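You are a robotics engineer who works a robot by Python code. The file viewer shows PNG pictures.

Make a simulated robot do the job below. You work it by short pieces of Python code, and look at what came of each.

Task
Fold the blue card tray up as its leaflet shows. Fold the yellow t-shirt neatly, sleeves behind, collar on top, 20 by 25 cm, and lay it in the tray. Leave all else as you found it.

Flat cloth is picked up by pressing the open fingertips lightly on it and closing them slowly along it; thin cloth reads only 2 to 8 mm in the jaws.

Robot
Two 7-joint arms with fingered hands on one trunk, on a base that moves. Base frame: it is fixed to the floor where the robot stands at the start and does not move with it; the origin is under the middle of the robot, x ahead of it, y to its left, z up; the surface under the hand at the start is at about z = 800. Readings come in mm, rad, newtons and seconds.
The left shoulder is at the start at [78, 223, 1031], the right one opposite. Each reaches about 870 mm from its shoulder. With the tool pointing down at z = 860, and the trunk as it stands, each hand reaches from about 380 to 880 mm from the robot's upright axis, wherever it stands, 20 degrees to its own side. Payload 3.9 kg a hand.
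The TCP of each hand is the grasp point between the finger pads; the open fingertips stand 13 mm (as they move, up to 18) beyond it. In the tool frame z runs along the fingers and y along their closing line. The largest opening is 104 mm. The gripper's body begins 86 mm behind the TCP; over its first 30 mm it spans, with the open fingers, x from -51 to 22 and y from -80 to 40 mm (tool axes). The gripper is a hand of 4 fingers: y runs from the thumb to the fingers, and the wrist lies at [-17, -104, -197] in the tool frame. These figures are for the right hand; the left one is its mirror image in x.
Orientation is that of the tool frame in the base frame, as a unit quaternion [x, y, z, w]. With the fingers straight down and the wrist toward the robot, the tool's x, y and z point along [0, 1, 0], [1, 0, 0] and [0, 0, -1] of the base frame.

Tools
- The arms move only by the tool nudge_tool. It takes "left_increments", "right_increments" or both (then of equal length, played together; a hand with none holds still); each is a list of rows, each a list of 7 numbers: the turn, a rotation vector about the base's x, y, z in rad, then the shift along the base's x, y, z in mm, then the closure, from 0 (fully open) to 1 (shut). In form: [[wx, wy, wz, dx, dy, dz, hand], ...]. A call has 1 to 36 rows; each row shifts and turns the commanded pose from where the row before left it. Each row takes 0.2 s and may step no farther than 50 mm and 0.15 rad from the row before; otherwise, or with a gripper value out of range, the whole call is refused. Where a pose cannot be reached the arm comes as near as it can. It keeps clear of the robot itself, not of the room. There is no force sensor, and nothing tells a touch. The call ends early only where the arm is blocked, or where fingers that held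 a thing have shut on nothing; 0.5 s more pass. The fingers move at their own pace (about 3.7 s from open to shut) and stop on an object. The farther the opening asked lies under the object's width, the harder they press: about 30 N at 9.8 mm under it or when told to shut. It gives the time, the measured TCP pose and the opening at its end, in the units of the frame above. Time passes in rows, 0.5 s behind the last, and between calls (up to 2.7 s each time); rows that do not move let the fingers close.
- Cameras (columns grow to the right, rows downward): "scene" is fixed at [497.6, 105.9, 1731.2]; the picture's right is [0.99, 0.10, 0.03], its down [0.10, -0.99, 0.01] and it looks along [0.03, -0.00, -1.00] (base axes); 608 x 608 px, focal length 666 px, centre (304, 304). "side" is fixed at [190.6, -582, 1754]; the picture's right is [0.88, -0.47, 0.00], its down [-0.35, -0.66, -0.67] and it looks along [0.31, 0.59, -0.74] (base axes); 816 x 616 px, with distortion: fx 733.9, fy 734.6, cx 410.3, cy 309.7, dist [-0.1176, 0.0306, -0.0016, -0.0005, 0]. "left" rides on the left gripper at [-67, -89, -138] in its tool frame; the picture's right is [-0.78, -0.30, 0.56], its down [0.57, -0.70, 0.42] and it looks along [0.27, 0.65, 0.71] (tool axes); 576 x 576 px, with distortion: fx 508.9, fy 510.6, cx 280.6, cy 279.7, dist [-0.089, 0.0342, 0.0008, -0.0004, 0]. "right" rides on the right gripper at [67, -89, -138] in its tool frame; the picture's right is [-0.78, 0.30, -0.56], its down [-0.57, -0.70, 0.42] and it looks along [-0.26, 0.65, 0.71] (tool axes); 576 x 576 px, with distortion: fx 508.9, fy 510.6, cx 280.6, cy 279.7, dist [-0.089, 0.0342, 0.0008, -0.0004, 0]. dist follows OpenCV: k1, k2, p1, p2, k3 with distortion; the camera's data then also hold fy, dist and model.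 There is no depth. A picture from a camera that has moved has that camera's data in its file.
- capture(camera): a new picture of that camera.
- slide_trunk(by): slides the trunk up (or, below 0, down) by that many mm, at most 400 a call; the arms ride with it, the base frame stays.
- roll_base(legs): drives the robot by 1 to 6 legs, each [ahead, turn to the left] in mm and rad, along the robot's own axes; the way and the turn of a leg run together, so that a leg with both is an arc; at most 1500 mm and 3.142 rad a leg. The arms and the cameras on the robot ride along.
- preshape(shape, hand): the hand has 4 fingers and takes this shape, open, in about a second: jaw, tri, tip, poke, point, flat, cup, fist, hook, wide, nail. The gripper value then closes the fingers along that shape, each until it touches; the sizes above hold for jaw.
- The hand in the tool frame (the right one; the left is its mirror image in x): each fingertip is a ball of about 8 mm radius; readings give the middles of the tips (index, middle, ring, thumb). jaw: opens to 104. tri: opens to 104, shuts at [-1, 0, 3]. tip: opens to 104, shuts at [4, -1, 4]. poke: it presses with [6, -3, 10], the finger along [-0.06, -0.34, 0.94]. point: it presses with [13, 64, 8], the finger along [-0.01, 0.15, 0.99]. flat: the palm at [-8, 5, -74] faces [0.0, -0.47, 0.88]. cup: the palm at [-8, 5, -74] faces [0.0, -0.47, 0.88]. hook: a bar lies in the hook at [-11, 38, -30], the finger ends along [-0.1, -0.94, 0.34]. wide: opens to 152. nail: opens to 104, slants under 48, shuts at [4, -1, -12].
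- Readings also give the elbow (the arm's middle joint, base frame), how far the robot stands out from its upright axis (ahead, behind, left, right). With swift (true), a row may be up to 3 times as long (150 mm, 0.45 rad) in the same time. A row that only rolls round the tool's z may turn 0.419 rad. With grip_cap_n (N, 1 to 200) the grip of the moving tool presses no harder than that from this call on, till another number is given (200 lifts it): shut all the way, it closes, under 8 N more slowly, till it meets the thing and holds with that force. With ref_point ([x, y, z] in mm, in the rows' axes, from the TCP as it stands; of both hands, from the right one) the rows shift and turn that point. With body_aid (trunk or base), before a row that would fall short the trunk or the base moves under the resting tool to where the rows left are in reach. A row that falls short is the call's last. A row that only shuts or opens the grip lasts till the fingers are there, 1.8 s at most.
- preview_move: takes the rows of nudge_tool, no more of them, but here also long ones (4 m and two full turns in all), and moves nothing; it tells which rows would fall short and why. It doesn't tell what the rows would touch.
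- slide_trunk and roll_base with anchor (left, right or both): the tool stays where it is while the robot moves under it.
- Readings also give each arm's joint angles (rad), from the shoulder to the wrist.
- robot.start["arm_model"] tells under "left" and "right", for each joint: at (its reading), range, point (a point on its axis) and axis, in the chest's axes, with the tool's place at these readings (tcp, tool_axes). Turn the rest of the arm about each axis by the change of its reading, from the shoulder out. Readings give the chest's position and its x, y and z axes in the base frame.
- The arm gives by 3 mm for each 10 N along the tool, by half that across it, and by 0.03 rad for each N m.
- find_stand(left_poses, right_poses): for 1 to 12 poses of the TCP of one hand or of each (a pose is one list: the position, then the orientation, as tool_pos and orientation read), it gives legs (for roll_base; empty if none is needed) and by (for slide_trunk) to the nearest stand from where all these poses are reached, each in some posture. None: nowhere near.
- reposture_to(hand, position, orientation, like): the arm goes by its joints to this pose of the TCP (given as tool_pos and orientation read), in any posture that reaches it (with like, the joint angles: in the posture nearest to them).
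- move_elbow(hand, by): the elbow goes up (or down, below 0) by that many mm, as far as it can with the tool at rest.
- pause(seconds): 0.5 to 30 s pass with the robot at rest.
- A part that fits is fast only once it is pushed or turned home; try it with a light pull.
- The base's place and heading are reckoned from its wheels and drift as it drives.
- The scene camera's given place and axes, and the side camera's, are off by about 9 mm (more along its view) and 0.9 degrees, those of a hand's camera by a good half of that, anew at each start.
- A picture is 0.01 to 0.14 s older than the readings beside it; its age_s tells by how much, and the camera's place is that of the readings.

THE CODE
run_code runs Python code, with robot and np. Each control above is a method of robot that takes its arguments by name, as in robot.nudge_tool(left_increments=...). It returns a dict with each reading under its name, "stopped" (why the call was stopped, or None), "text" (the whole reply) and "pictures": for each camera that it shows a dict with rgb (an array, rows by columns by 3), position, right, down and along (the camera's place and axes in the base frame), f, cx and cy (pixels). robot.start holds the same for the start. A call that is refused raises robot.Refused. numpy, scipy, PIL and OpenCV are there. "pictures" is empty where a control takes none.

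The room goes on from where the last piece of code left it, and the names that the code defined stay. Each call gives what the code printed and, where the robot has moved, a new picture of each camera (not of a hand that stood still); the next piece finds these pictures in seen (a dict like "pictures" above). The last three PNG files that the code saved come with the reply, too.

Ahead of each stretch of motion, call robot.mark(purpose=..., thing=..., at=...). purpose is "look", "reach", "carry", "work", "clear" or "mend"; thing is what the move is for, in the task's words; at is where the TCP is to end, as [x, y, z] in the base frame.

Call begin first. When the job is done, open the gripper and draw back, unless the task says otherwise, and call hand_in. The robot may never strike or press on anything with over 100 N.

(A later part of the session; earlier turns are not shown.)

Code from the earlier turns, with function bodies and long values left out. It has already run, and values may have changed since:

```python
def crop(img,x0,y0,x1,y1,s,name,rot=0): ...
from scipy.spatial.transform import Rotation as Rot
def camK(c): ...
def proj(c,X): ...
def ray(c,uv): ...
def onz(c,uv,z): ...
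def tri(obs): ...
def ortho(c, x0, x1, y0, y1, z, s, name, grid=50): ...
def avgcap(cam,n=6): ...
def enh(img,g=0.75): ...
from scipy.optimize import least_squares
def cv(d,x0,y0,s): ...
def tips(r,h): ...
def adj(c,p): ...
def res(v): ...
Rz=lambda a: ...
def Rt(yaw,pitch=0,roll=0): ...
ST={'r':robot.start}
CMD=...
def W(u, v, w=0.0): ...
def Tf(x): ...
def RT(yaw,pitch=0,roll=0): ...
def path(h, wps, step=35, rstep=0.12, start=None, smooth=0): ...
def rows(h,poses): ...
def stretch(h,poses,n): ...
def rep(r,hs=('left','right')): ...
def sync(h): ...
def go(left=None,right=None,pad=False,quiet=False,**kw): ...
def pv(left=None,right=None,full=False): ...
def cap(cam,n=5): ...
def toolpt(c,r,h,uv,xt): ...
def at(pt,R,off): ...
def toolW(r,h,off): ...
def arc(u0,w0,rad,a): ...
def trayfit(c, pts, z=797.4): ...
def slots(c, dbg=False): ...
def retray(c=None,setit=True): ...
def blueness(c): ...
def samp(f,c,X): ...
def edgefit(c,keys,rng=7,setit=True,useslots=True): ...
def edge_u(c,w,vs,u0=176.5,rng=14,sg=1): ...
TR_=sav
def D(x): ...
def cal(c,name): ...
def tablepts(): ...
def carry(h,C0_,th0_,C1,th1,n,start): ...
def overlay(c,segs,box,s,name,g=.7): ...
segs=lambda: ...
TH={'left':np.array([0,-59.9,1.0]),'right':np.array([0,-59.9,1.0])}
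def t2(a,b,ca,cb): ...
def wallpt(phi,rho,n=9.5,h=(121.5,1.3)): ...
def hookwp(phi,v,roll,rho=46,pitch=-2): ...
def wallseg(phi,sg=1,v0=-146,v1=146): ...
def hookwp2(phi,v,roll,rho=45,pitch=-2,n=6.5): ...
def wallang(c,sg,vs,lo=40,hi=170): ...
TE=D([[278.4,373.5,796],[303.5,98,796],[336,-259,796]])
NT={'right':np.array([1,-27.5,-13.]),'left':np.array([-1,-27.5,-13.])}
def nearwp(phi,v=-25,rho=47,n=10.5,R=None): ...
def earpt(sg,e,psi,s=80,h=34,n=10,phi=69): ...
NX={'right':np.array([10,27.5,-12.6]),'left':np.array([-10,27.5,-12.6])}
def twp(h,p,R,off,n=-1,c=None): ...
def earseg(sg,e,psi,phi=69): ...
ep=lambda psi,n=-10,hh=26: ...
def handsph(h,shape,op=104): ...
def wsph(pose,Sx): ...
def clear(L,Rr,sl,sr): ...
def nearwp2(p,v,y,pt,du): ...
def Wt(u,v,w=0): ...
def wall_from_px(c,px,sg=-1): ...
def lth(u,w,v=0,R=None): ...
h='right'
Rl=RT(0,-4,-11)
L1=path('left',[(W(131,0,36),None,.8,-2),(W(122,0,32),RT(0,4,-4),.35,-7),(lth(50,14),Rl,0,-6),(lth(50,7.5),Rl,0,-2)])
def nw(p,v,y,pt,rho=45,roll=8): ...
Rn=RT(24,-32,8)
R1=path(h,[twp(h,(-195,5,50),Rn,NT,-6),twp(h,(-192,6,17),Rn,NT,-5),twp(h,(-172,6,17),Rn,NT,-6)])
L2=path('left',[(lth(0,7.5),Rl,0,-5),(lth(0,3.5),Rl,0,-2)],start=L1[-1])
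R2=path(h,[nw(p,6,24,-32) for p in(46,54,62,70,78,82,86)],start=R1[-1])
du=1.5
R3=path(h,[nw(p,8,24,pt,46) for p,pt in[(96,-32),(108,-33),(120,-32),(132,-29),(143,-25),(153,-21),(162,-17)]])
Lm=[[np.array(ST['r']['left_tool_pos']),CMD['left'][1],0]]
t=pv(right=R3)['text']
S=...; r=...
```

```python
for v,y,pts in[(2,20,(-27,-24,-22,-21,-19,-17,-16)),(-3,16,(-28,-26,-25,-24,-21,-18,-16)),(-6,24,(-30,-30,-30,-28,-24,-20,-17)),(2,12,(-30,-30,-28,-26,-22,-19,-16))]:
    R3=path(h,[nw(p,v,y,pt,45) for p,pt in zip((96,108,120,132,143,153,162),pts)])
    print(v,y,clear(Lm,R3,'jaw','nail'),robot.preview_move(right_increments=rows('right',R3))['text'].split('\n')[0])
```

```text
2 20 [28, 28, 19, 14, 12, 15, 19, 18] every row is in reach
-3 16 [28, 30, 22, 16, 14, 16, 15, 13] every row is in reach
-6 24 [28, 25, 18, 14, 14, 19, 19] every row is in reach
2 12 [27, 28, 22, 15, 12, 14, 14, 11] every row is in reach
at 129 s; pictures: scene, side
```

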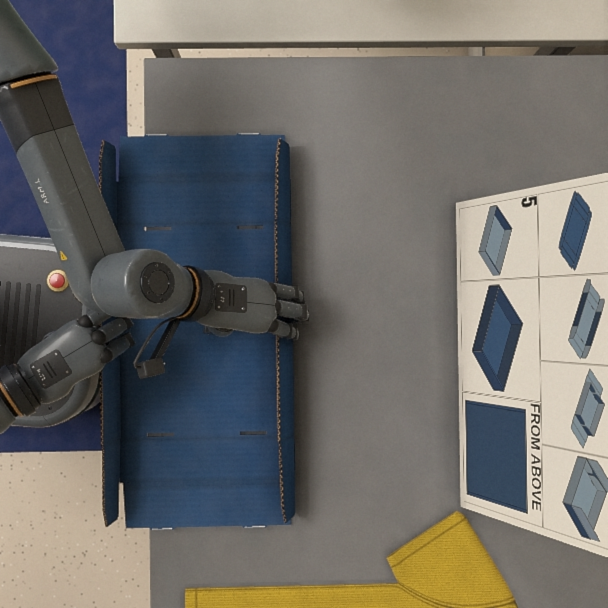

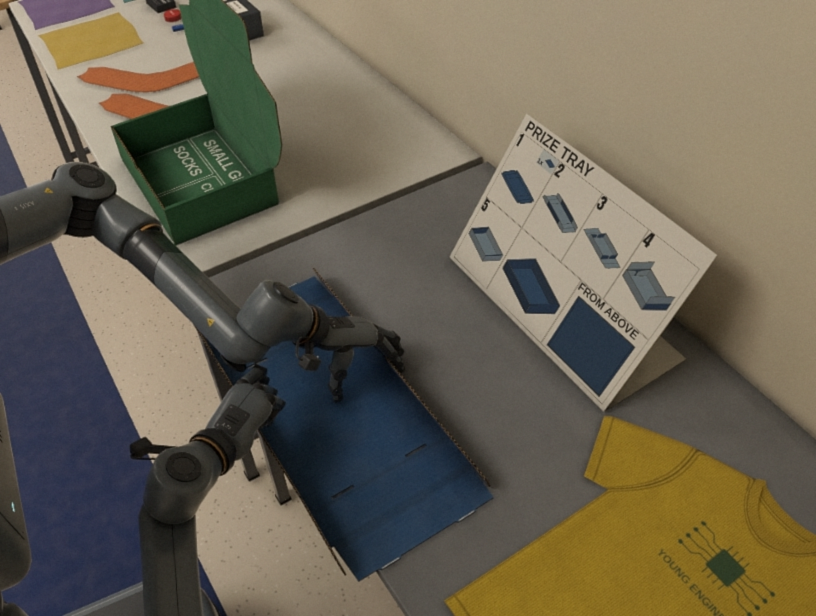

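```python
S={k:cap(k) for k in ['scene']};edgefit(S['scene'],['L','R','Ls','Rs'])
R3=path(h,[nw(p,0,21,pt,45.5) for p,pt in zip((96,108,120,132,143,153,162),(-28,-25,-23,-21,-19,-17,-16))])
t=pv(right=R3)['text']
if t.startswith('every'):
    robot.mark(purpose='work',thing='blue card tray: near long wall',at=R3[-1][0].tolist())
    r=go(right=R3);rep(r,['left'])
    S={k:cap(k) for k in ['scene','side']}
    edgefit(S['scene'],['L','R','Ls','Rs'],rng=12);edgefit(S['scene'],['L','R','Ls','Rs']);print(Tf(tips(r,'right')).round(1))
    overlay(S['side'],[wallseg(p,-1,-146,-110) for p in(130,140,150,160,170,180)]+[[W(-121.5,-146),W(-121.5,146)]],(240,420,440,600),5,'b.png')
```

```text
tray [386.9  59.7 797.4] 5.65 d [ 0.5 -0.2] 0.29 {np.str_('R'): (28, -0.4), np.str_('L'): (27, -0.6), np.str_('Ls'): (9, -4.4), np.str_('s'): (40, 0.3), np.str_('Rs'): (18, -0.5)}
every row is in reach
right fingertips at the last pose, as now bent (base frame): [[351.0, 84.0, 837.0], [329.0, 44.0, 858.0], [333.0, 24.0, 862.0], [306.0, 50.0, 821.0]]
right [325.8, 67.1, 828.0] err [-8.1  1.  10.7] [0.003 0.002 0.006] open 43.2 tips [[10.0, 27.5, -12.6], [-10.9, -3.2, -45.7], [-30.4, -7.1, -54.2], [0.5, -30.1, -14.0]]
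t 133.7 stopped None
left [453.5, 73.4, 811.9] err [ 1.1 -0.1  5.8] [-0.005  0.009  0.008] open 89.3 tips [[-12.3, 55.2, 3.7], [10.5, 60.3, 4.2], [35.1, 60.5, 1.0], [-1.6, -53.8, 1.5]]
t 133.7 stopped None
tray [393.5  59.1 797.4] 6.1 d [ 6.5 -1.2] 0.45 {np.str_('R'): (27, -0.5), np.str_('L'): (27, -0.8), np.str_('Ls'): (12, -0.5), np.str_('s'): (20, 0.2), np.str_('Rs'): (12, 16.6)}
tray [394.6  59.2 797.4] 6.32 d [ 1.2 -0. ] 0.21 {np.str_('R'): (28, -0.5), np.str_('L'): (27, -0.7), np.str_('Ls'): (8, -0.4), np.str_('s'): (20, 1.2), np.str_('Rs'): (14, -0.9)}
[[-49.2  30.9  51.5]
 [-75.6  -6.1  71.7]
 [-73.3 -27.2  76.1]
 [-97.7   2.4  35.7]]
at 134 s; pictures: scene, right, side, b.png
```

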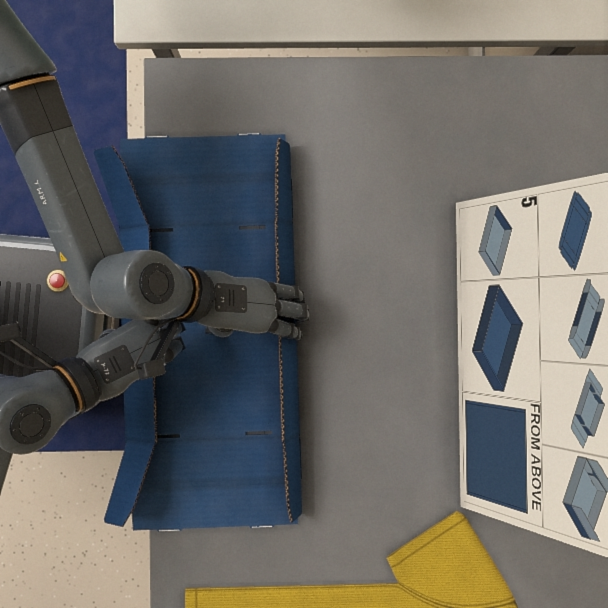

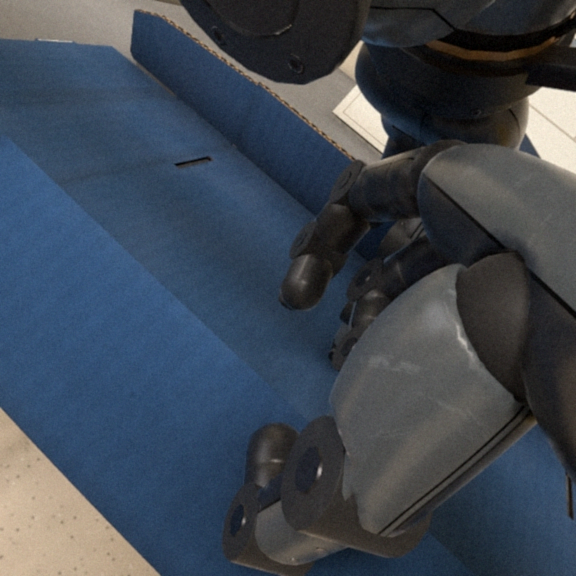

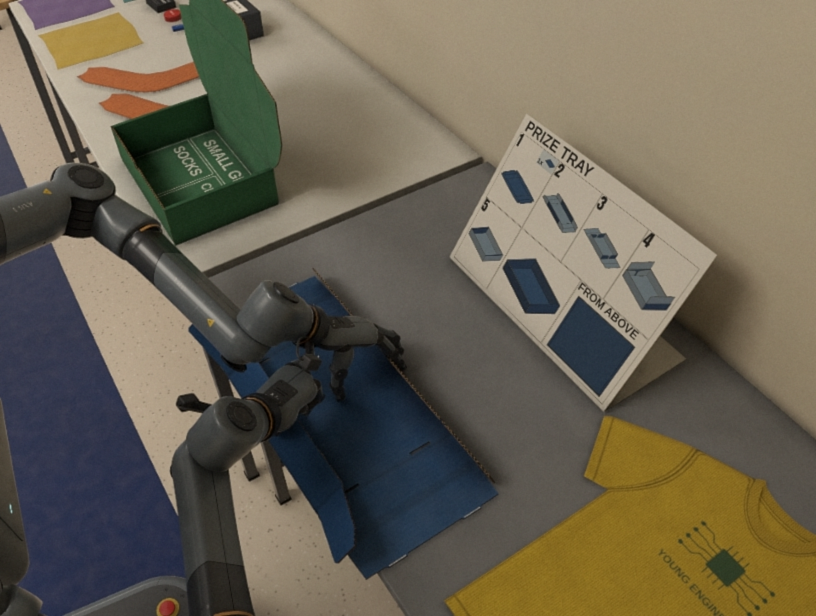

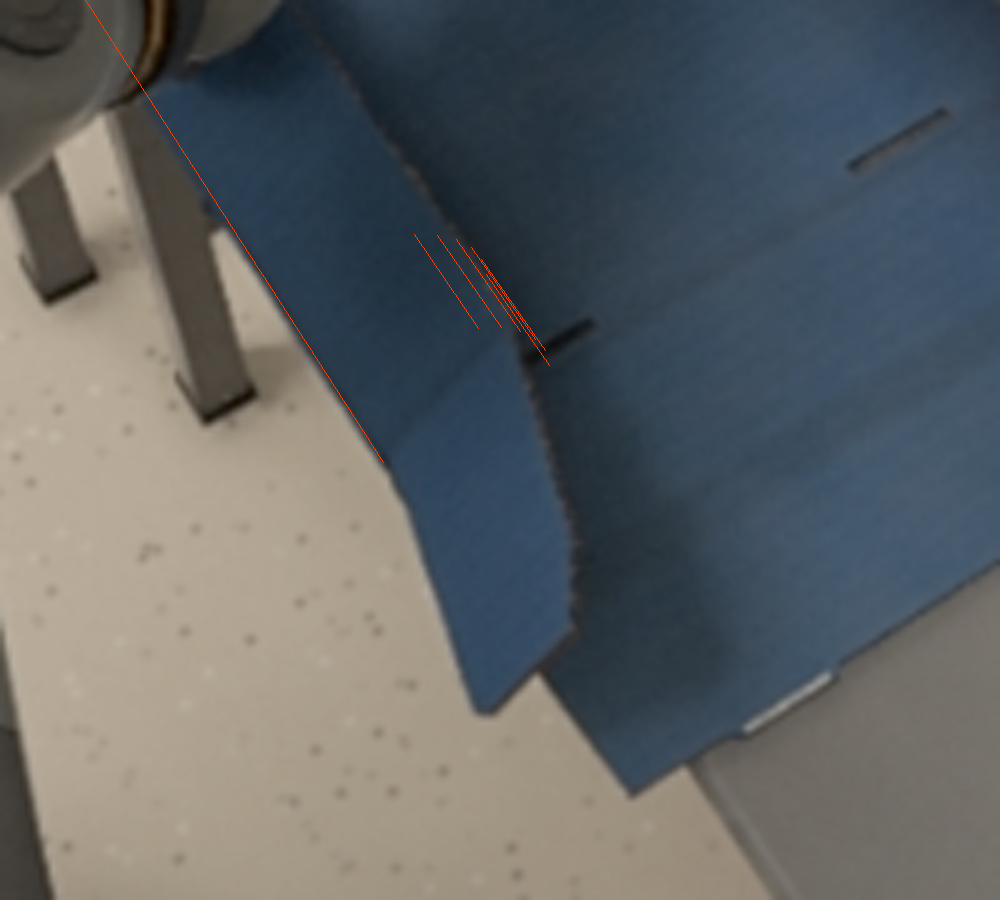

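```python
print(r['text'])
print(wallang(S['scene'],-1,np.arange(-140,-100,1),110))
crop(enh(S['scene']['rgb']),70,230,250,450,5,'a.png')
crop(enh(S['side']['rgb']),200,290,400,480,5,'b.png')
```

```text
clock: 133.7
left_tool_pos: [453.5, 73.4, 811.9]
left_orientation: [0.66, 0.744, -0.042, 0.093]
left_opening: 89.3
left_shape: jaw
left_fingertips: [[-12.3, 55.2, 3.7], [10.5, 60.3, 4.2], [35.1, 60.5, 1.0], [-1.6, -53.8, 1.5]]
left_joint angles: [0.958, 0.895, -1.388, 1.819, 0.4, -0.993, 1.705]
left_elbow: [140.1, 393.0, 1072.9]
right_tool_pos: [325.8, 67.1, 828.0]
right_orientation: [0.508, 0.847, 0.155, 0.012]
right_opening: 43.2
right_shape: nail
right_fingertips: [[10.0, 27.5, -12.6], [-10.9, -3.2, -45.7], [-30.4, -7.1, -54.2], [0.5, -30.1, -14.0]]
right_joint angles: [0.613, 0.675, -1.241, 2.037, 0.009, -0.934, 1.227]
right_elbow: [88.1, -366.1, 974.0]
right joints allow a turn about the tool's z of: [0.698, -2.269]
trunk travel left (down, up): [-613.0, 327.0]
robot x, y, heading: [-159.8, -1.0, -0.004]
stands out: [690.0, 240.0, 460.0, 430.0]
chest position: [-164.9, -1.5, 1159.6]
chest axes: [[1.0, -0.0046, 0.004], [0.0046, 1.0, 0.0012], [-0.004, -0.0011, 1.0]]
(147.5, 10.8)
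at 134 s; pictures: a.png, b.png
```

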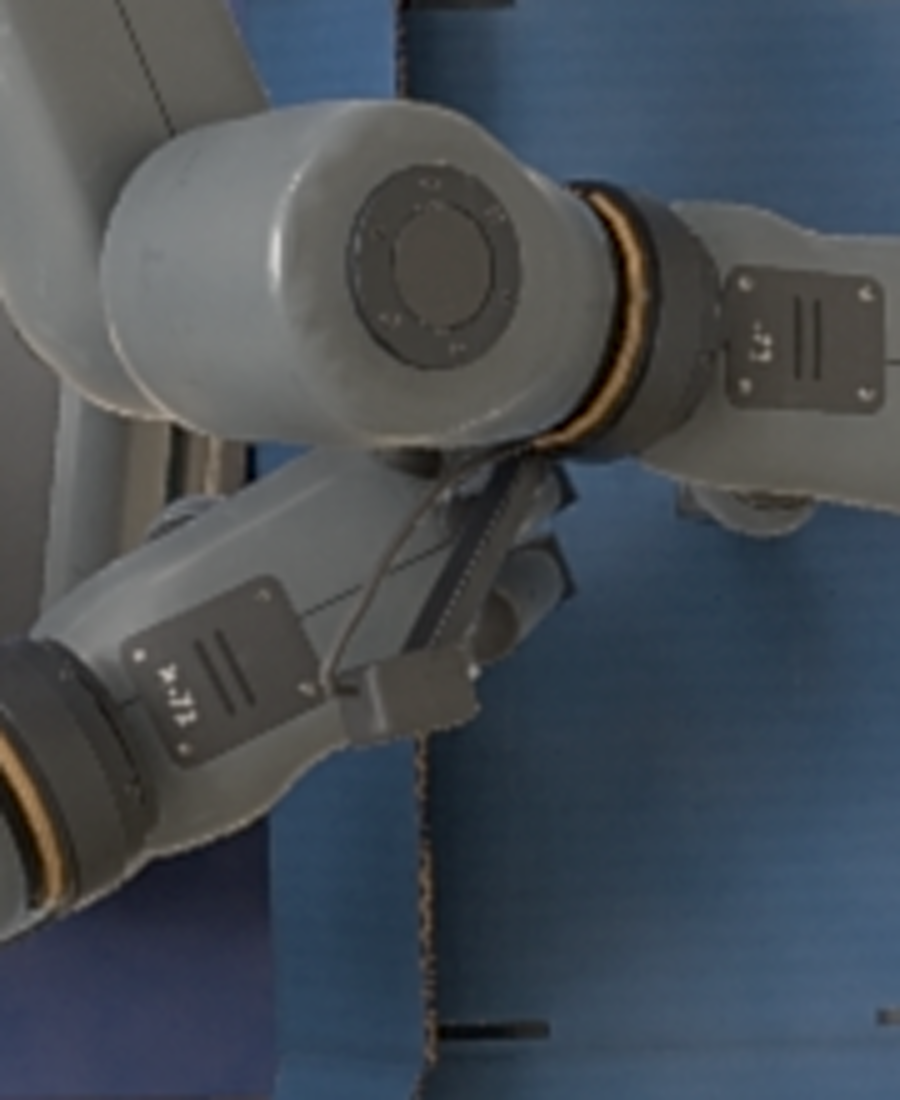

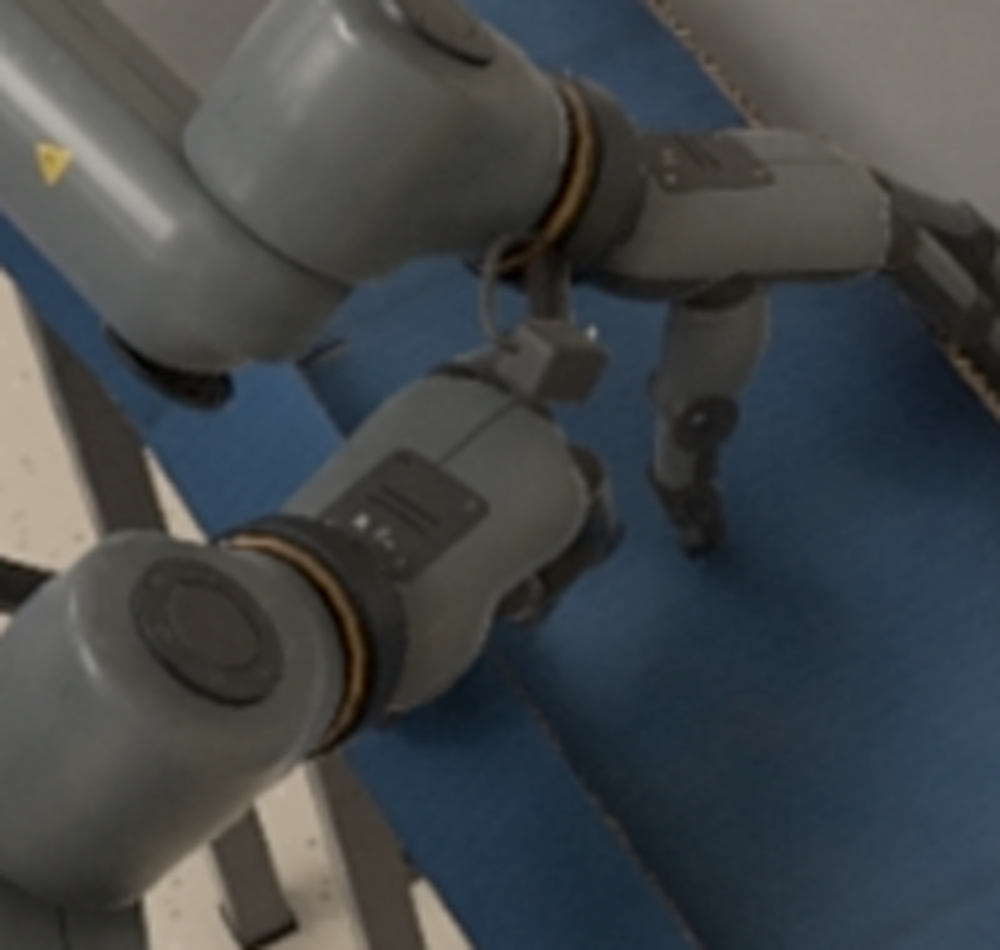

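```python
du=-2
Rr=path(h,[nw(p,0,21,pt,45) for p,pt in[(140,-18),(124,-21),(108,-24),(94,-26),(82,-27),(72,-28)]]+[twp(h,(-162,-4,37),RT(21,-28,8),NT,-1),twp(h,(-168,-25,40),RT(21,-28,6),NT,-1)])
print(Tf(CMD['left'][0]+CMD['left'][1]@TH['left']).round(1))
Rl=RT(0,-4,-9)
L=path('left',[(None,None,0,-2),(lth(10,7),Rl,0,-1),(lth(50,7.5),Rl,0,-3),(lth(52,3.5),Rl,0,-2)])
print(clear(L,Rr,'jaw','nail'));t=pv(L,Rr)['text']
robot.mark(purpose='clear',thing='blue card tray: long walls',at=Rr[-1][0].tolist())
r=go(L,Rr)
S={k:cap(k) for k in ['scene','side']}
edgefit(S['scene'],['L','R','Ls','Rs'],rng=14);edgefit(S['scene'],['L','R','Ls','Rs']);print(Tf(tips(r,'right')).round(1),Tf(tips(r,'left')).round(1),Tf(TE).round(1))
print(wallang(S['scene'],-1,np.arange(-145,-100,1)),wallang(S['scene'],1,np.arange(-150,-70,1)))
overlay(S['scene'],[earseg(sg,e,0,70) for sg in(1,-1) for e in(1,-1)],(50,100,400,560),2.3,'a.png')
```

```text
[-0.7  7.2  3.5]
[9, 7, 22, 33, 46, 61, 75, 82]
every row is in reach
left fingertips at the last pose, as now bent (base frame): [[562.0, 65.0, 807.0], [565.0, 88.0, 804.0], [563.0, 112.0, 803.0], [453.0, 64.0, 800.0]]
right fingertips at the last pose, as now bent (base frame): [[270.0, 46.0, 863.0], [244.0, 5.0, 876.0], [247.0, -15.0, 880.0], [228.0, 13.0, 835.0]]
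left [504.2, 71.2, 810.1] err [-1.4 -0.5  4. ] [-0.005  0.014  0.   ] open 94.9 tips [[-11.9, 58.6, 2.8], [10.5, 60.3, 4.2], [35.1, 60.5, 1.0], [-1.3, -61.1, 0.3]]
right [257.7, 30.0, 838.7] err [ 0.4 -0.2 -0.1] [-0.003  0.003  0.006] open 42.8 tips [[10.0, 27.5, -12.6], [-10.9, -4.0, -45.8], [-30.4, -7.1, -54.2], [-0.3, -30.5, -13.5]]
t 138.6 stopped None
tray [390.3  57.8 797.4] 6.17 d [-4.5 -1. ] -0.15 {np.str_('R'): (28, -0.5), np.str_('L'): (27, -0.5), np.str_('Ls'): (13, -0.1), np.str_('s'): (30, 0.0), np.str_('Rs'): (15, 0.8)}
tray [390.3  57.9 797.4] 6.18 d [-0.   0.2] 0.01 {np.str_('R'): (29, -0.7), np.str_('L'): (27, -0.4), np.str_('Ls'): (12, 0.3), np.str_('s'): (30, -0.1), np.str_('Rs'): (15, 0.8)}
[[-121.2    1.2   66.1]
 [-151.7  -36.8   78.8]
 [-149.5  -57.8   82.9]
 [-165.1  -27.2   38.9]] [[173.3 -11.1  15.1]
 [175.2  10.8  10.2]
 [175.3  35.6   9.4]
 [ 53.7  -0.6   9.3]] [[ -76.8  323.3   -1.4]
 [ -82.4   46.7   -1.4]
 [ -89.7 -311.7   -1.4]]
(74.5, 13.8) (69.0, 15.4)
at 139 s; pictures: scene, right, left, side, a.png
```

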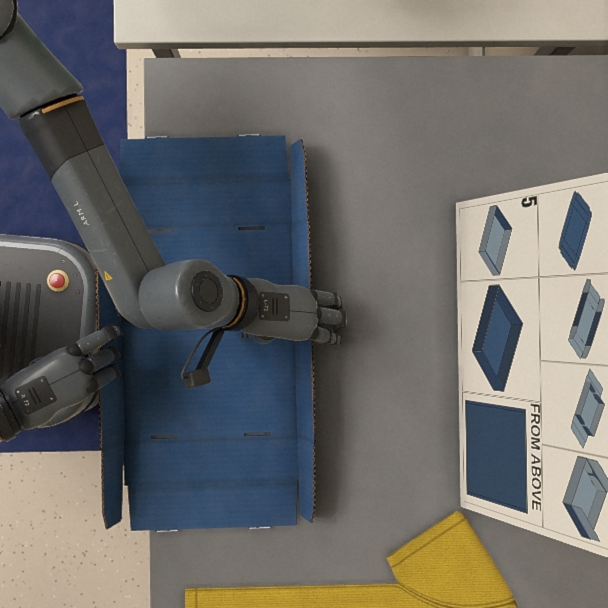

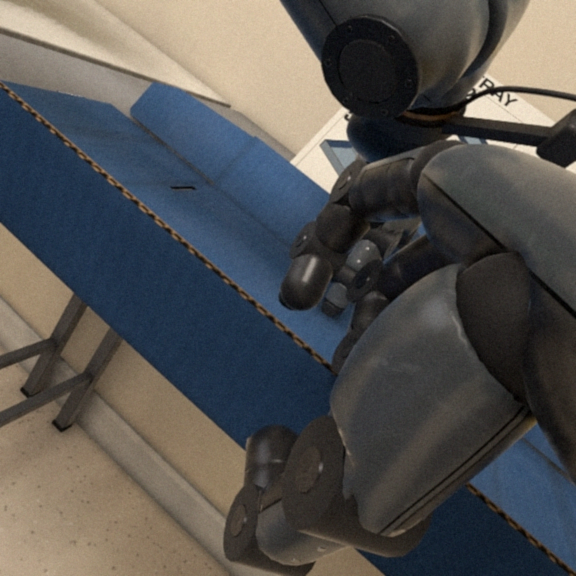

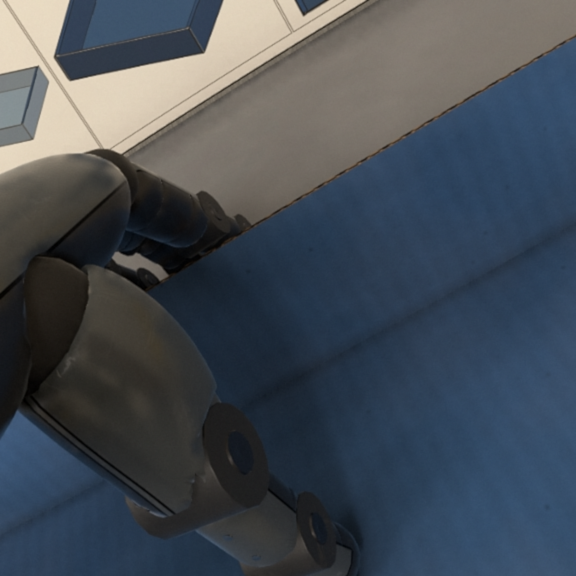

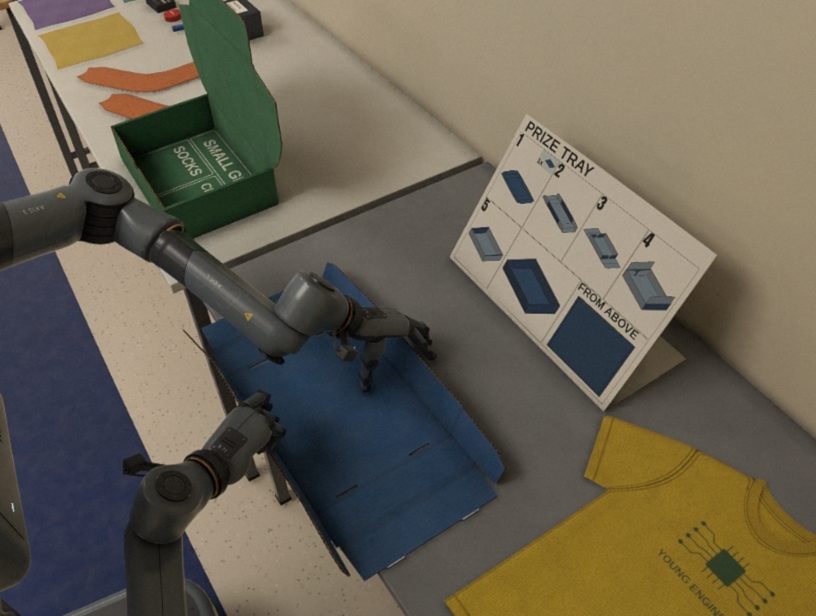

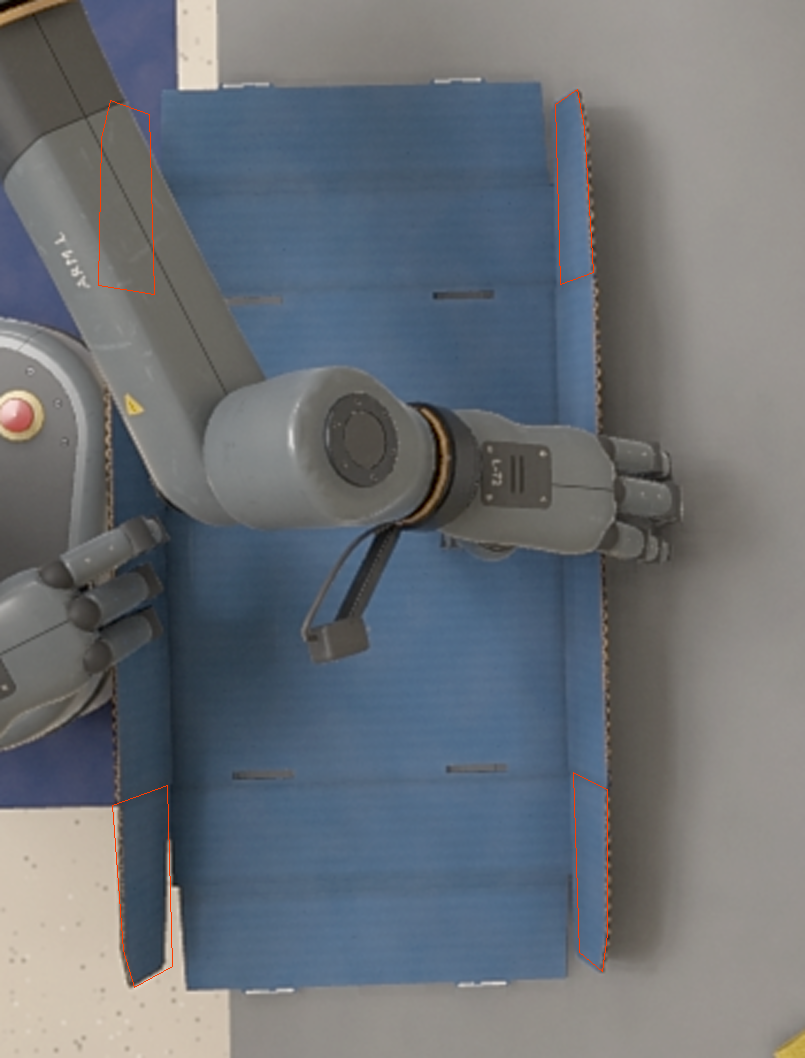

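```python
def ears_path(h,e,start=None):
    m=-e  # +1 for the right hand
    en=lambda psi,n=10: earpt(-1,e,psi,80,32,n,76)
    ef=lambda psi,n=10: earpt(1,e,psi,80,32,n,71)
    near=[twp(h,(-166,e*205,36),RT(m*25,-30),NT,-4),twp(h,(-156,e*226,30),RT(m*25,-30),NT)]
    for psi in(2,20,38,56,74,90,102,108): near.append(twp(h,en(psi),RT(m*(25+psi*.36),-31),NT))
    near+=[twp(h,en(80,12),RT(m*54,-30),NT,-2),twp(h,en(52,18),RT(m*46,-28),NT,-2),twp(h,en(48,24)+[0,0,45],RT(m*40,-20),NT,-2)]
    far=[twp(h,(80,e*218,120),RT(m*18,8),NX,-4),twp(h,(160,e*227,80),RT(m*2,26),NX,-3),twp(h,(161,e*227,32),RT(0,28),NX,-2)]
    for psi in(2,20,38,56,74,90,102,108): far.append(twp(h,ef(psi),RT(-m*psi*.14,28),NX))
    far+=[twp(h,ef(80,12),RT(-m*10,28),NX,-2),twp(h,ef(52,18),RT(-m*5,28),NX,-2),twp(h,ef(48,24)+[0,0,50],RT(0,22),NX,-2)]
    return near,far
h='right';near,far=ears_path(h,-1)
R1=path(h,near);R2=path(h,far,start=R1[-1])
Lm=[[np.array(ST['r']['left_tool_pos']),CMD['left'][1],0]]
print(clear(Lm,R1+R2,'jaw','nail'));t=pv(right=R1+R2)['text']
if t.startswith('every'):
    robot.mark(purpose='work',thing='blue card tray: near right ear',at=R1[-1][0].tolist())
    r=go(path('left',[(CMD['left'][0]+[0,0,-2],None,0,-2)]),R1,pad=True)
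    S={k:cap(k) for k in ['scene','side']}
    edgefit(S['scene'],['L','R','Ls','Rs'])
    overlay(S['scene'],[earseg(-1,-1,p,74) for p in(40,55)],(60,380,330,560),4,'a.png')
```

```text
[103, 112, 132, 159, 170, 160, 142, 121, 96, 71, 52, 42, 40, 50, 65, 86, 107, 104, 104, 101, 104, 112, 125, 140, 151, 139, 133, 135, 144, 135, 130, 116, 106, 92, 77, 60, 47, 38, 36, 44, 56, 70, 87, 101, 118]
every row is in reach
right fingertips at the last pose, as now bent (base frame): [[504.0, -150.0, 892.0], [490.0, -173.0, 935.0], [493.0, -191.0, 944.0], [453.0, -166.0, 914.0]]
left [504.4, 70.7, 810.0] err [-1.2 -1.   5.9] [-0.005  0.017  0.   ] open 94.7 tips [[-11.9, 58.6, 2.8], [10.5, 60.3, 4.2], [35.1, 60.5, 1.0], [0.0, -60.1, 0.4]]
right [348.3, -148.1, 881.9] err [-0.6 -0.7 -0.5] [-0.007 -0.002 -0.   ] open 42.8 tips [[10.0, 27.5, -12.6], [-10.9, -4.0, -45.8], [-30.4, -7.1, -54.2], [0.5, -30.1, -12.8]]
t 145.2 stopped None
tray [390.1  57.7 797.4] 6.11 d [-0.2 -0.2] -0.07 {np.str_('R'): (23, -0.5), np.str_('L'): (27, -0.7), np.str_('Ls'): (12, 0.3), np.str_('s'): (30, -0.1), np.str_('Rs'): (7, 0.2)}
at 145 s; pictures: scene, right, side, a.png
```

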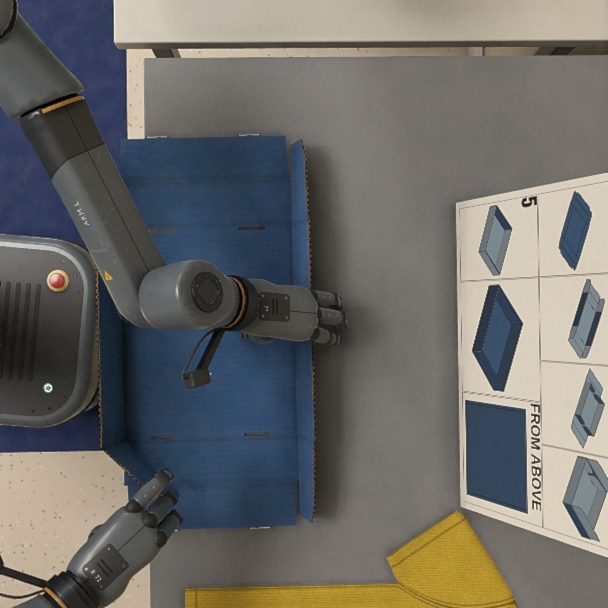

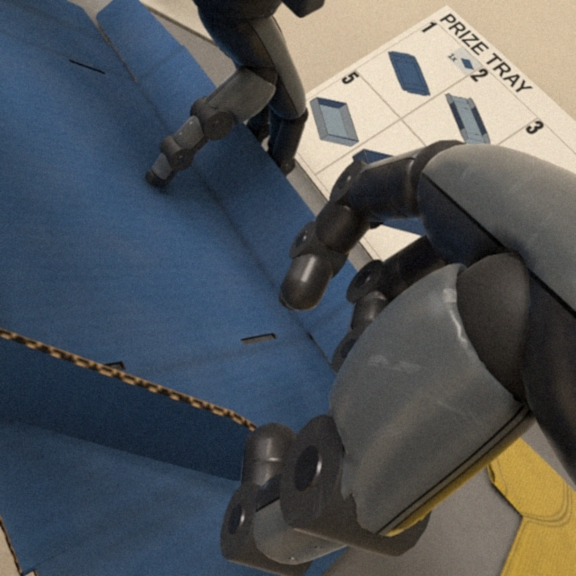

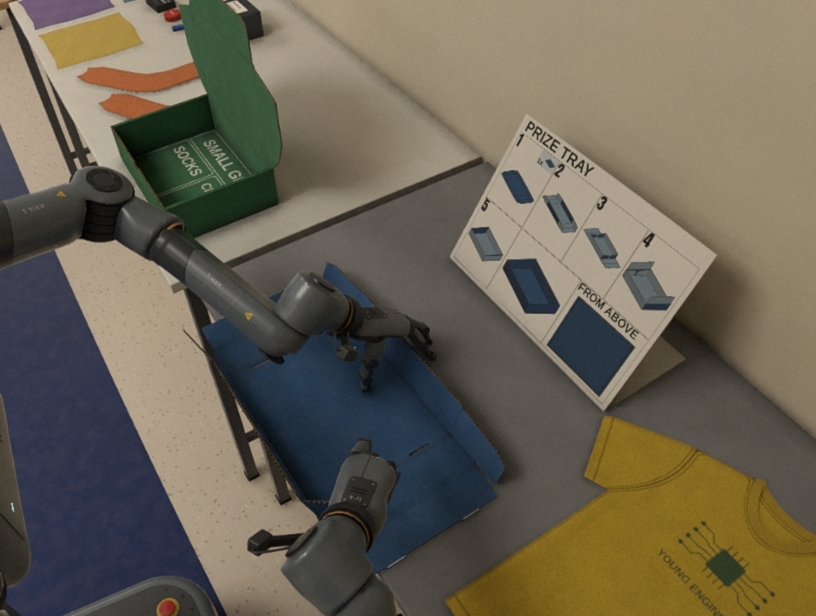

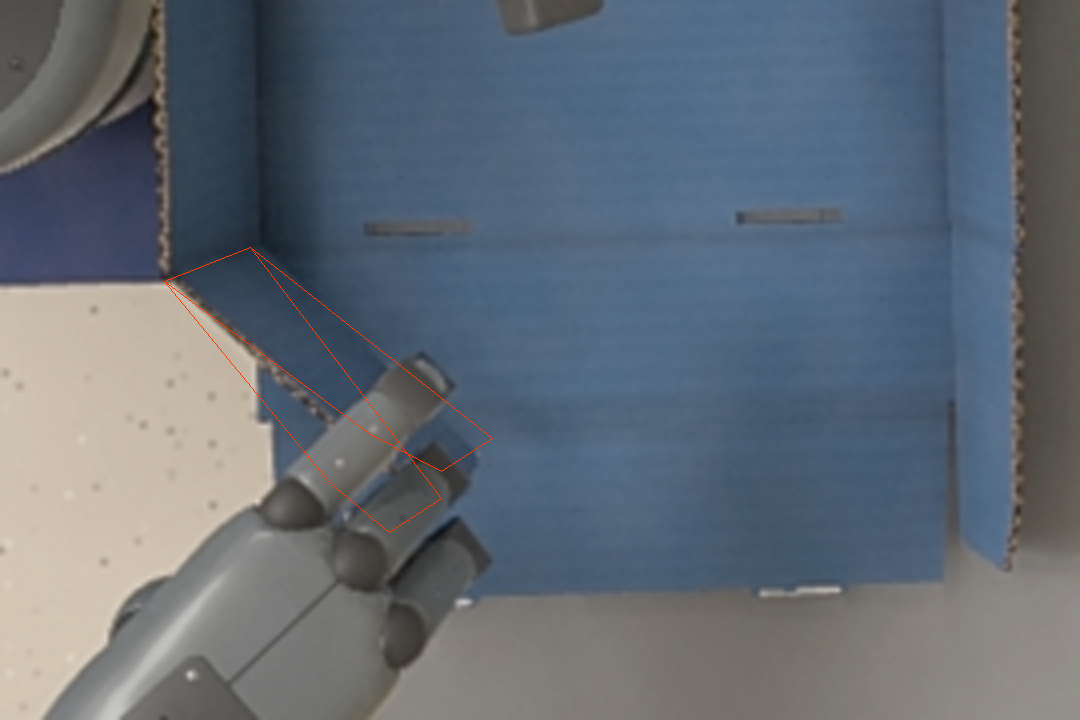

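```python
robot.mark(purpose='work',thing='blue card tray: far right ear',at=R2[-1][0].tolist())
r=go(right=R2)
L=path('left',[(CMD['left'][0]+[2,0,25],None,0,-1),(W(118,20,85),RT(0,0,-4),0,-2),(W(110,110,110),RT(0,12),0,-3)],smooth=1)
robot.mark(purpose='reach',thing='blue card tray: far left ear',at=L[-1][0].tolist())
r=go(L)
r=robot.preshape(shape='nail',hand='left');ST['r']=r
S={k:cap(k) for k in ['scene','side']}
edgefit(S['scene'],['L','R','Ls','Rs']);rep(r)
overlay(S['scene'],[earseg(-1,-1,52,74),earseg(1,-1,52,69),earseg(1,1,0,69),earseg(-1,1,0,74)],(50,100,400,560),2.3,'a.png')
```

```text
right [487.6, -168.4, 876.3] err [ 12.4  -5.8 -15.4] [0.064 0.055 0.071] open 42.1 tips [[10.0, 27.5, -12.6], [-11.2, -2.4, -45.4], [-30.4, -7.1, -54.2], [0.5, -30.1, -12.8]]
t 153.5 stopped None
left [488.7, 178.3, 906.6] err [ 0.9 -0.4 -0.8] [-0.005  0.005 -0.001] open 100.6 tips [[-11.9, 58.6, 2.8], [10.5, 60.3, 4.2], [35.1, 60.5, 1.0], [-0.1, -59.4, 1.8]]
t 155.5 stopped None
tray [392.5  59.  797.4] 5.75 d [2.5 1.1] -0.37 {np.str_('R'): (16, -0.9), np.str_('L'): (23, -0.3), np.str_('Ls'): (8, 0.0), np.str_('s'): (20, 0.3), np.str_('Rs'): (9, 0.3)}
left [488.7, 178.1, 906.4] err [ 0.9 -0.6 -1. ] [-0.005  0.005 -0.001] open 97.4 tips [[-11.9, 58.6, 2.8], [11.4, -2.2, -42.0], [29.9, -7.6, -48.7], [-0.1, -59.4, 1.8]]
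right [488.4, -168.6, 875.3] err [ 13.2  -6.  -16.4] [0.066 0.058 0.069] open 42.1 tips [[10.0, 27.5, -12.6], [-11.2, -2.4, -45.4], [-30.4, -7.1, -54.2], [0.5, -30.1, -12.8]]
t 156.4 stopped None
at 157 s; pictures: scene, right, left, side, a.png
```

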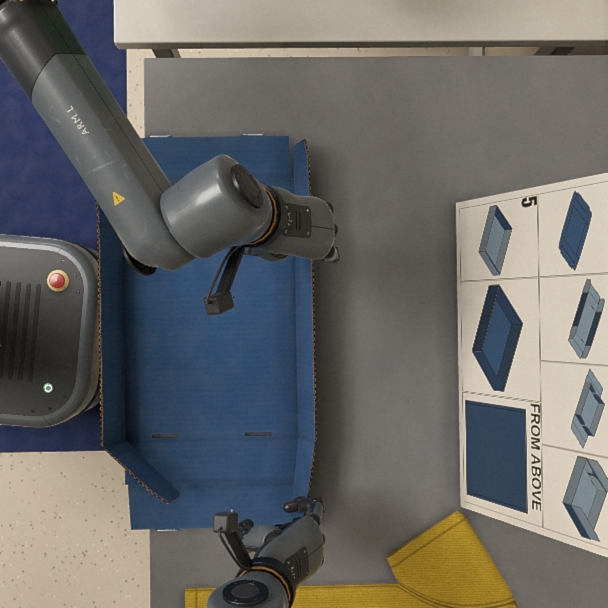

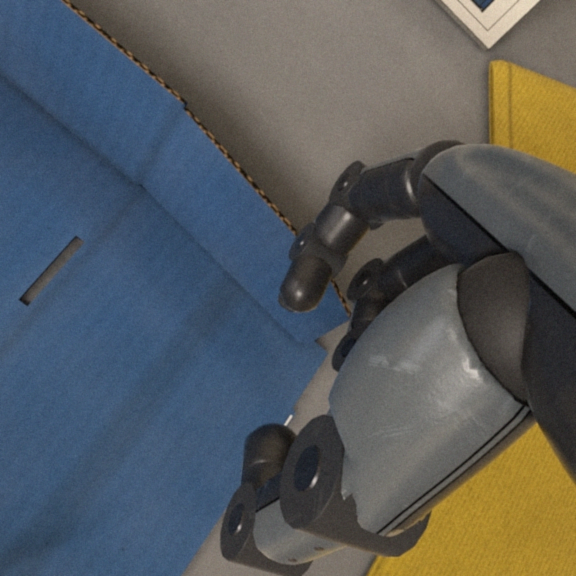

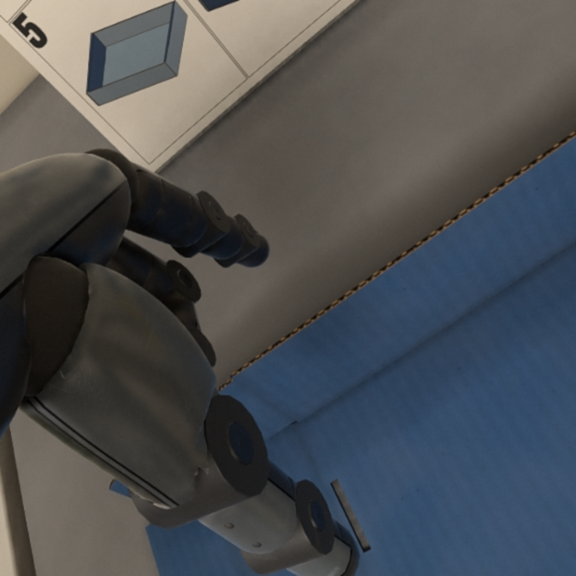

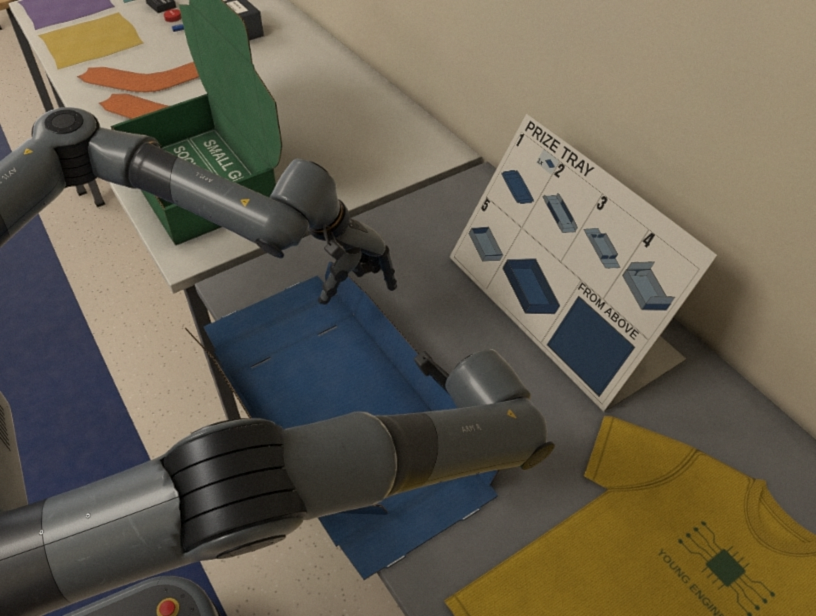

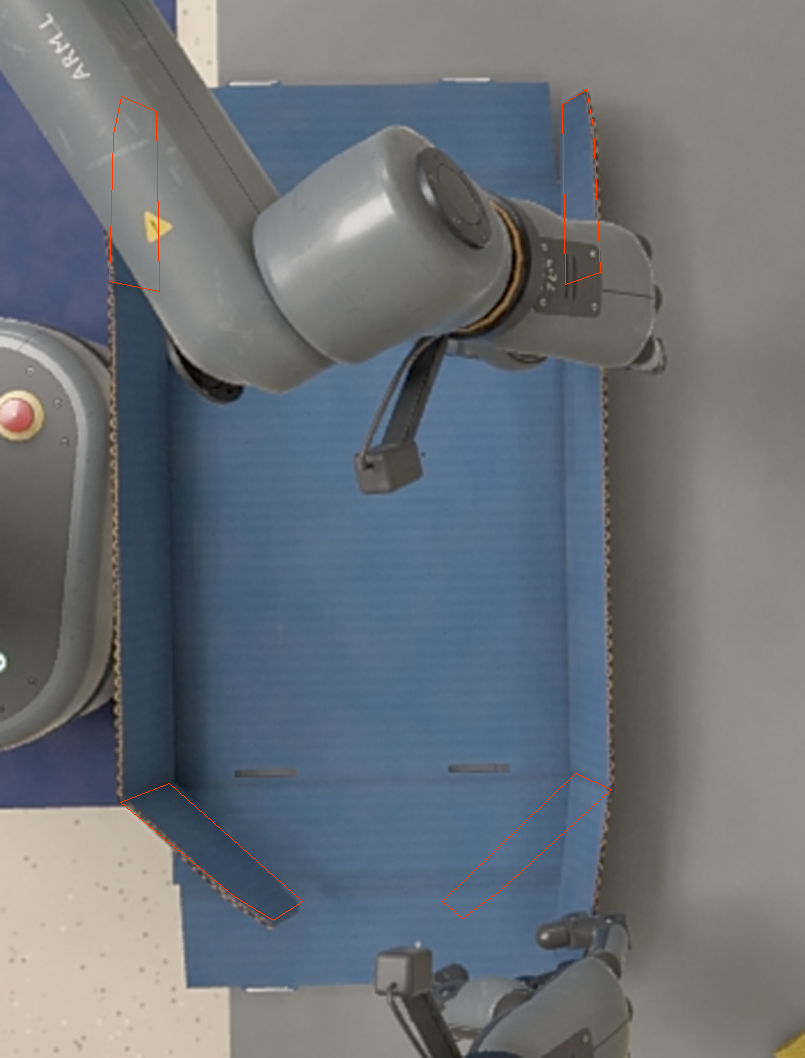

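```python
r=ST['r'];print(r['text'])
m=np.array(r['right_tool_pos']);Rm=Rot.from_quat(r['right_orientation']).as_matrix()
print([(i,int(np.linalg.norm(q[0]-m)),round(float(np.linalg.norm(Rot.from_matrix(q[1]@Rm.T).as_rotvec())),2)) for i,q in enumerate(R2)])
print(Tf(tips(r,'right')).round(1))
```

```text
clock: 156.4
left_tool_pos: [488.7, 178.1, 906.4]
left_orientation: [0.665, 0.739, -0.081, -0.07]
left_opening: 97.4
left_shape: nail
left_fingertips: [[-11.9, 58.6, 2.8], [11.4, -2.2, -42.0], [29.9, -7.6, -48.7], [-0.1, -59.4, 1.8]]
left_joint angles: [1.304, 1.075, -1.346, 1.724, 1.176, -1.185, 1.134]
left_elbow: [150.9, 406.0, 1157.1]
right_tool_pos: [488.4, -168.6, 875.3]
right_orientation: [0.621, 0.753, -0.141, -0.165]
right_opening: 42.1
right_shape: nail
right_fingertips: [[10.0, 27.5, -12.6], [-11.2, -2.4, -45.4], [-30.4, -7.1, -54.2], [0.5, -30.1, -12.8]]
right_joint angles: [1.923, 0.705, -2.574, 1.126, -0.34, 0.754, 3.03]
right_elbow: [191.9, -290.9, 1262.9]
trunk travel left (down, up): [-613.0, 327.0]
robot x, y, heading: [-159.7, -1.0, -0.003]
stands out: [730.0, 240.0, 480.0, 350.0]
chest position: [-160.6, -0.3, 1140.1]
chest axes: [[1.0, -0.0041, -0.0002], [0.0041, 1.0, 0.0], [0.0002, 0.0, 1.0]]
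[(0, 120, 0.88), (1, 100, 0.78), (2, 81, 0.67), (3, 63, 0.58), (4, 47, 0.48), (5, 37, 0.38), (6, 25, 0.28), (7, 26, 0.18), (8, 39, 0.09), (9, 57, 0.08), (10, 60, 0.1), (11, 72, 0.11), (12, 58, 0.12), (13, 40, 0.15), (14, 35, 0.18), (15, 49, 0.22), (16, 70, 0.26), (17, 91, 0.3), (18, 106, 0.33), (19, 114, 0.34), (20, 94, 0.3), (21, 76, 0.26), (22, 55, 0.22), (23, 39, 0.18), (24, 21, 0.13), (25, 21, 0.11)]
[[ 102.  -223.8   78.6]
 [  90.5 -249.   119.2]
 [  91.4 -268.9  127.7]
 [  50.8 -239.   102.1]]
at 157 s; pictures: none, as the robot has not moved
```

```python
AM=robot.start['arm_model']
def fk(h,q,r=None):
    m=AM[h];Rr_=np.eye(3);t=np.zeros(3);pts=[]
    for i in range(7):
        a=Rr_@np.array(m['axis'][i]);p=Rr_@np.array(m['point'][i])+t;pts.append(p)
        Ri=Rot.from_rotvec(a/np.linalg.norm(a)*(q[i]-m['at'][i])).as_matrix();Rr_=Ri@Rr_;t=Ri@(t-p)+p
    r=r or ST['r'];Rc=np.array(r['chest axes']).T;pc=np.array(r['chest position'])
    return pc+Rc@(Rr_@np.array(m['tcp'])+t),Rc@Rr_@np.array(m['tool_axes']).T,np.array(pts)@Rc.T+pc
def ik(h,p,R,q0,r=None,wq=1.):
    lo,hi=np.array(AM[h]['range']).T;q0=np.clip(q0,lo+1e-3,hi-1e-3)
    def f(q):
        a,b,_=fk(h,q,r);return np.r_[a-p,200*Rot.from_matrix(b@R.T).as_rotvec(),wq*(q-q0)]
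    s=least_squares(f,q0,bounds=(lo,hi));return s.x,np.linalg.norm(s.fun[:6])
def rep(r,hs=('left','right')):
    for h in hs:
        e=np.array(r[h+'_tool_pos'])-CMD[h][0]
        er=Rot.from_matrix(Rot.from_quat(r[h+'_orientation']).as_matrix()@CMD[h][1].T).as_rotvec()
        print(h,r[h+'_tool_pos'],'err',e.round(1),er.round(3),'open',r[h+'_opening'],'q',np.round(r[h+'_joint angles'],2).tolist(),'elbow',r[h+'_elbow'])
    print('t',r['clock'],'stopped',r['stopped'],'chest',r['chest position'],[l for l in r['text'].split('\n') if 'short' in l or 'block' in l])
print(fk('right',r['right_joint angles'])[0])
sync('right')
h='right';Rt_=RT(4,22)
tp=at(W(158,-228,150),Rt_,NX[h])
qn,e=ik(h,tp,Rt_,np.array([1.0,0.75,-0.8,1.5,0.74,-1.4,1.0]));print(qn.round(2),e)
q0=np.array(r['right_joint angles'])
for t in np.linspace(0,1,9): print(fk(h,q0+(qn-q0)*t)[0].round(0),end=' ')
```

```text
[ 488.40498067 -168.54346622  875.86494469]
[ 1.22  0.59 -0.78  1.1   1.07 -1.56  0.42] 0.011064502843384148
[ 488. -169.  876.] [544. -61. 904.] [598.   5. 958.] [ 646.   19. 1013.] [ 680.  -11. 1045.] [ 689.  -64. 1041.] [ 666. -114. 1009.] [ 614. -148.  970.] [ 544. -167.  946.]
at 157 s; pictures: none, as the robot has not moved
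```

```python
tp=at(W(160,-228,115),Rt_,NX[h])
robot.mark(purpose='mend',thing='right arm posture, for the far right ear',at=tp.tolist())
r=robot.reposture_to(hand='right',position=tp.tolist(),orientation=Rot.from_matrix(Rt_).as_quat().tolist(),like=[1.2,0.55,-0.9,1.1,1.0,-1.45,0.55]);ST['r']=r
CMD['right'][0]=tp;CMD['right'][1]=Rt_;rep(r);print(r['right_fingertips'])
S={k:cap(k) for k in ['scene','side']}
edgefit(S['scene'],['L','R','Ls','Rs'])
overlay(S['scene'],[earseg(-1,-1,52,74),earseg(1,-1,0,69),earseg(1,1,0,69),earseg(-1,1,0,74)],(50,100,400,560),2.3,'a.png')
```

```text
left [488.5, 177.8, 906.4] err [ 0.7 -0.9 -1. ] [-0.005  0.005 -0.001] open 97.4 q [1.23, 1.05, -1.3, 1.71, 1.12, -1.19, 1.13] elbow [150.9, 405.9, 1157.9]
right [548.3, -168.7, 910.2] err [ 1.9 -1.9 -0.8] [ 0.001  0.002 -0.002] open 42.1 q [1.81, 0.57, -2.55, 0.77, -0.34, 0.89, 3.02] elbow [209.1, -262.1, 1243.9]
t 158.6 stopped None chest [-160.3, -0.1, 1159.9] []
[[10.0, 27.5, -12.6], [-11.2, -2.4, -45.4], [-30.4, -7.1, -54.2], [0.5, -30.1, -12.8]]
tray [392.8  58.9 797.4] 5.77 d [ 0.3 -0.2] 0.02 {np.str_('R'): (25, -0.6), np.str_('L'): (24, -0.4), np.str_('Ls'): (8, 0.3), np.str_('s'): (20, 0.1), np.str_('Rs'): (9, 0.1)}
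at 159 s; pictures: scene, right, side, a.png
```

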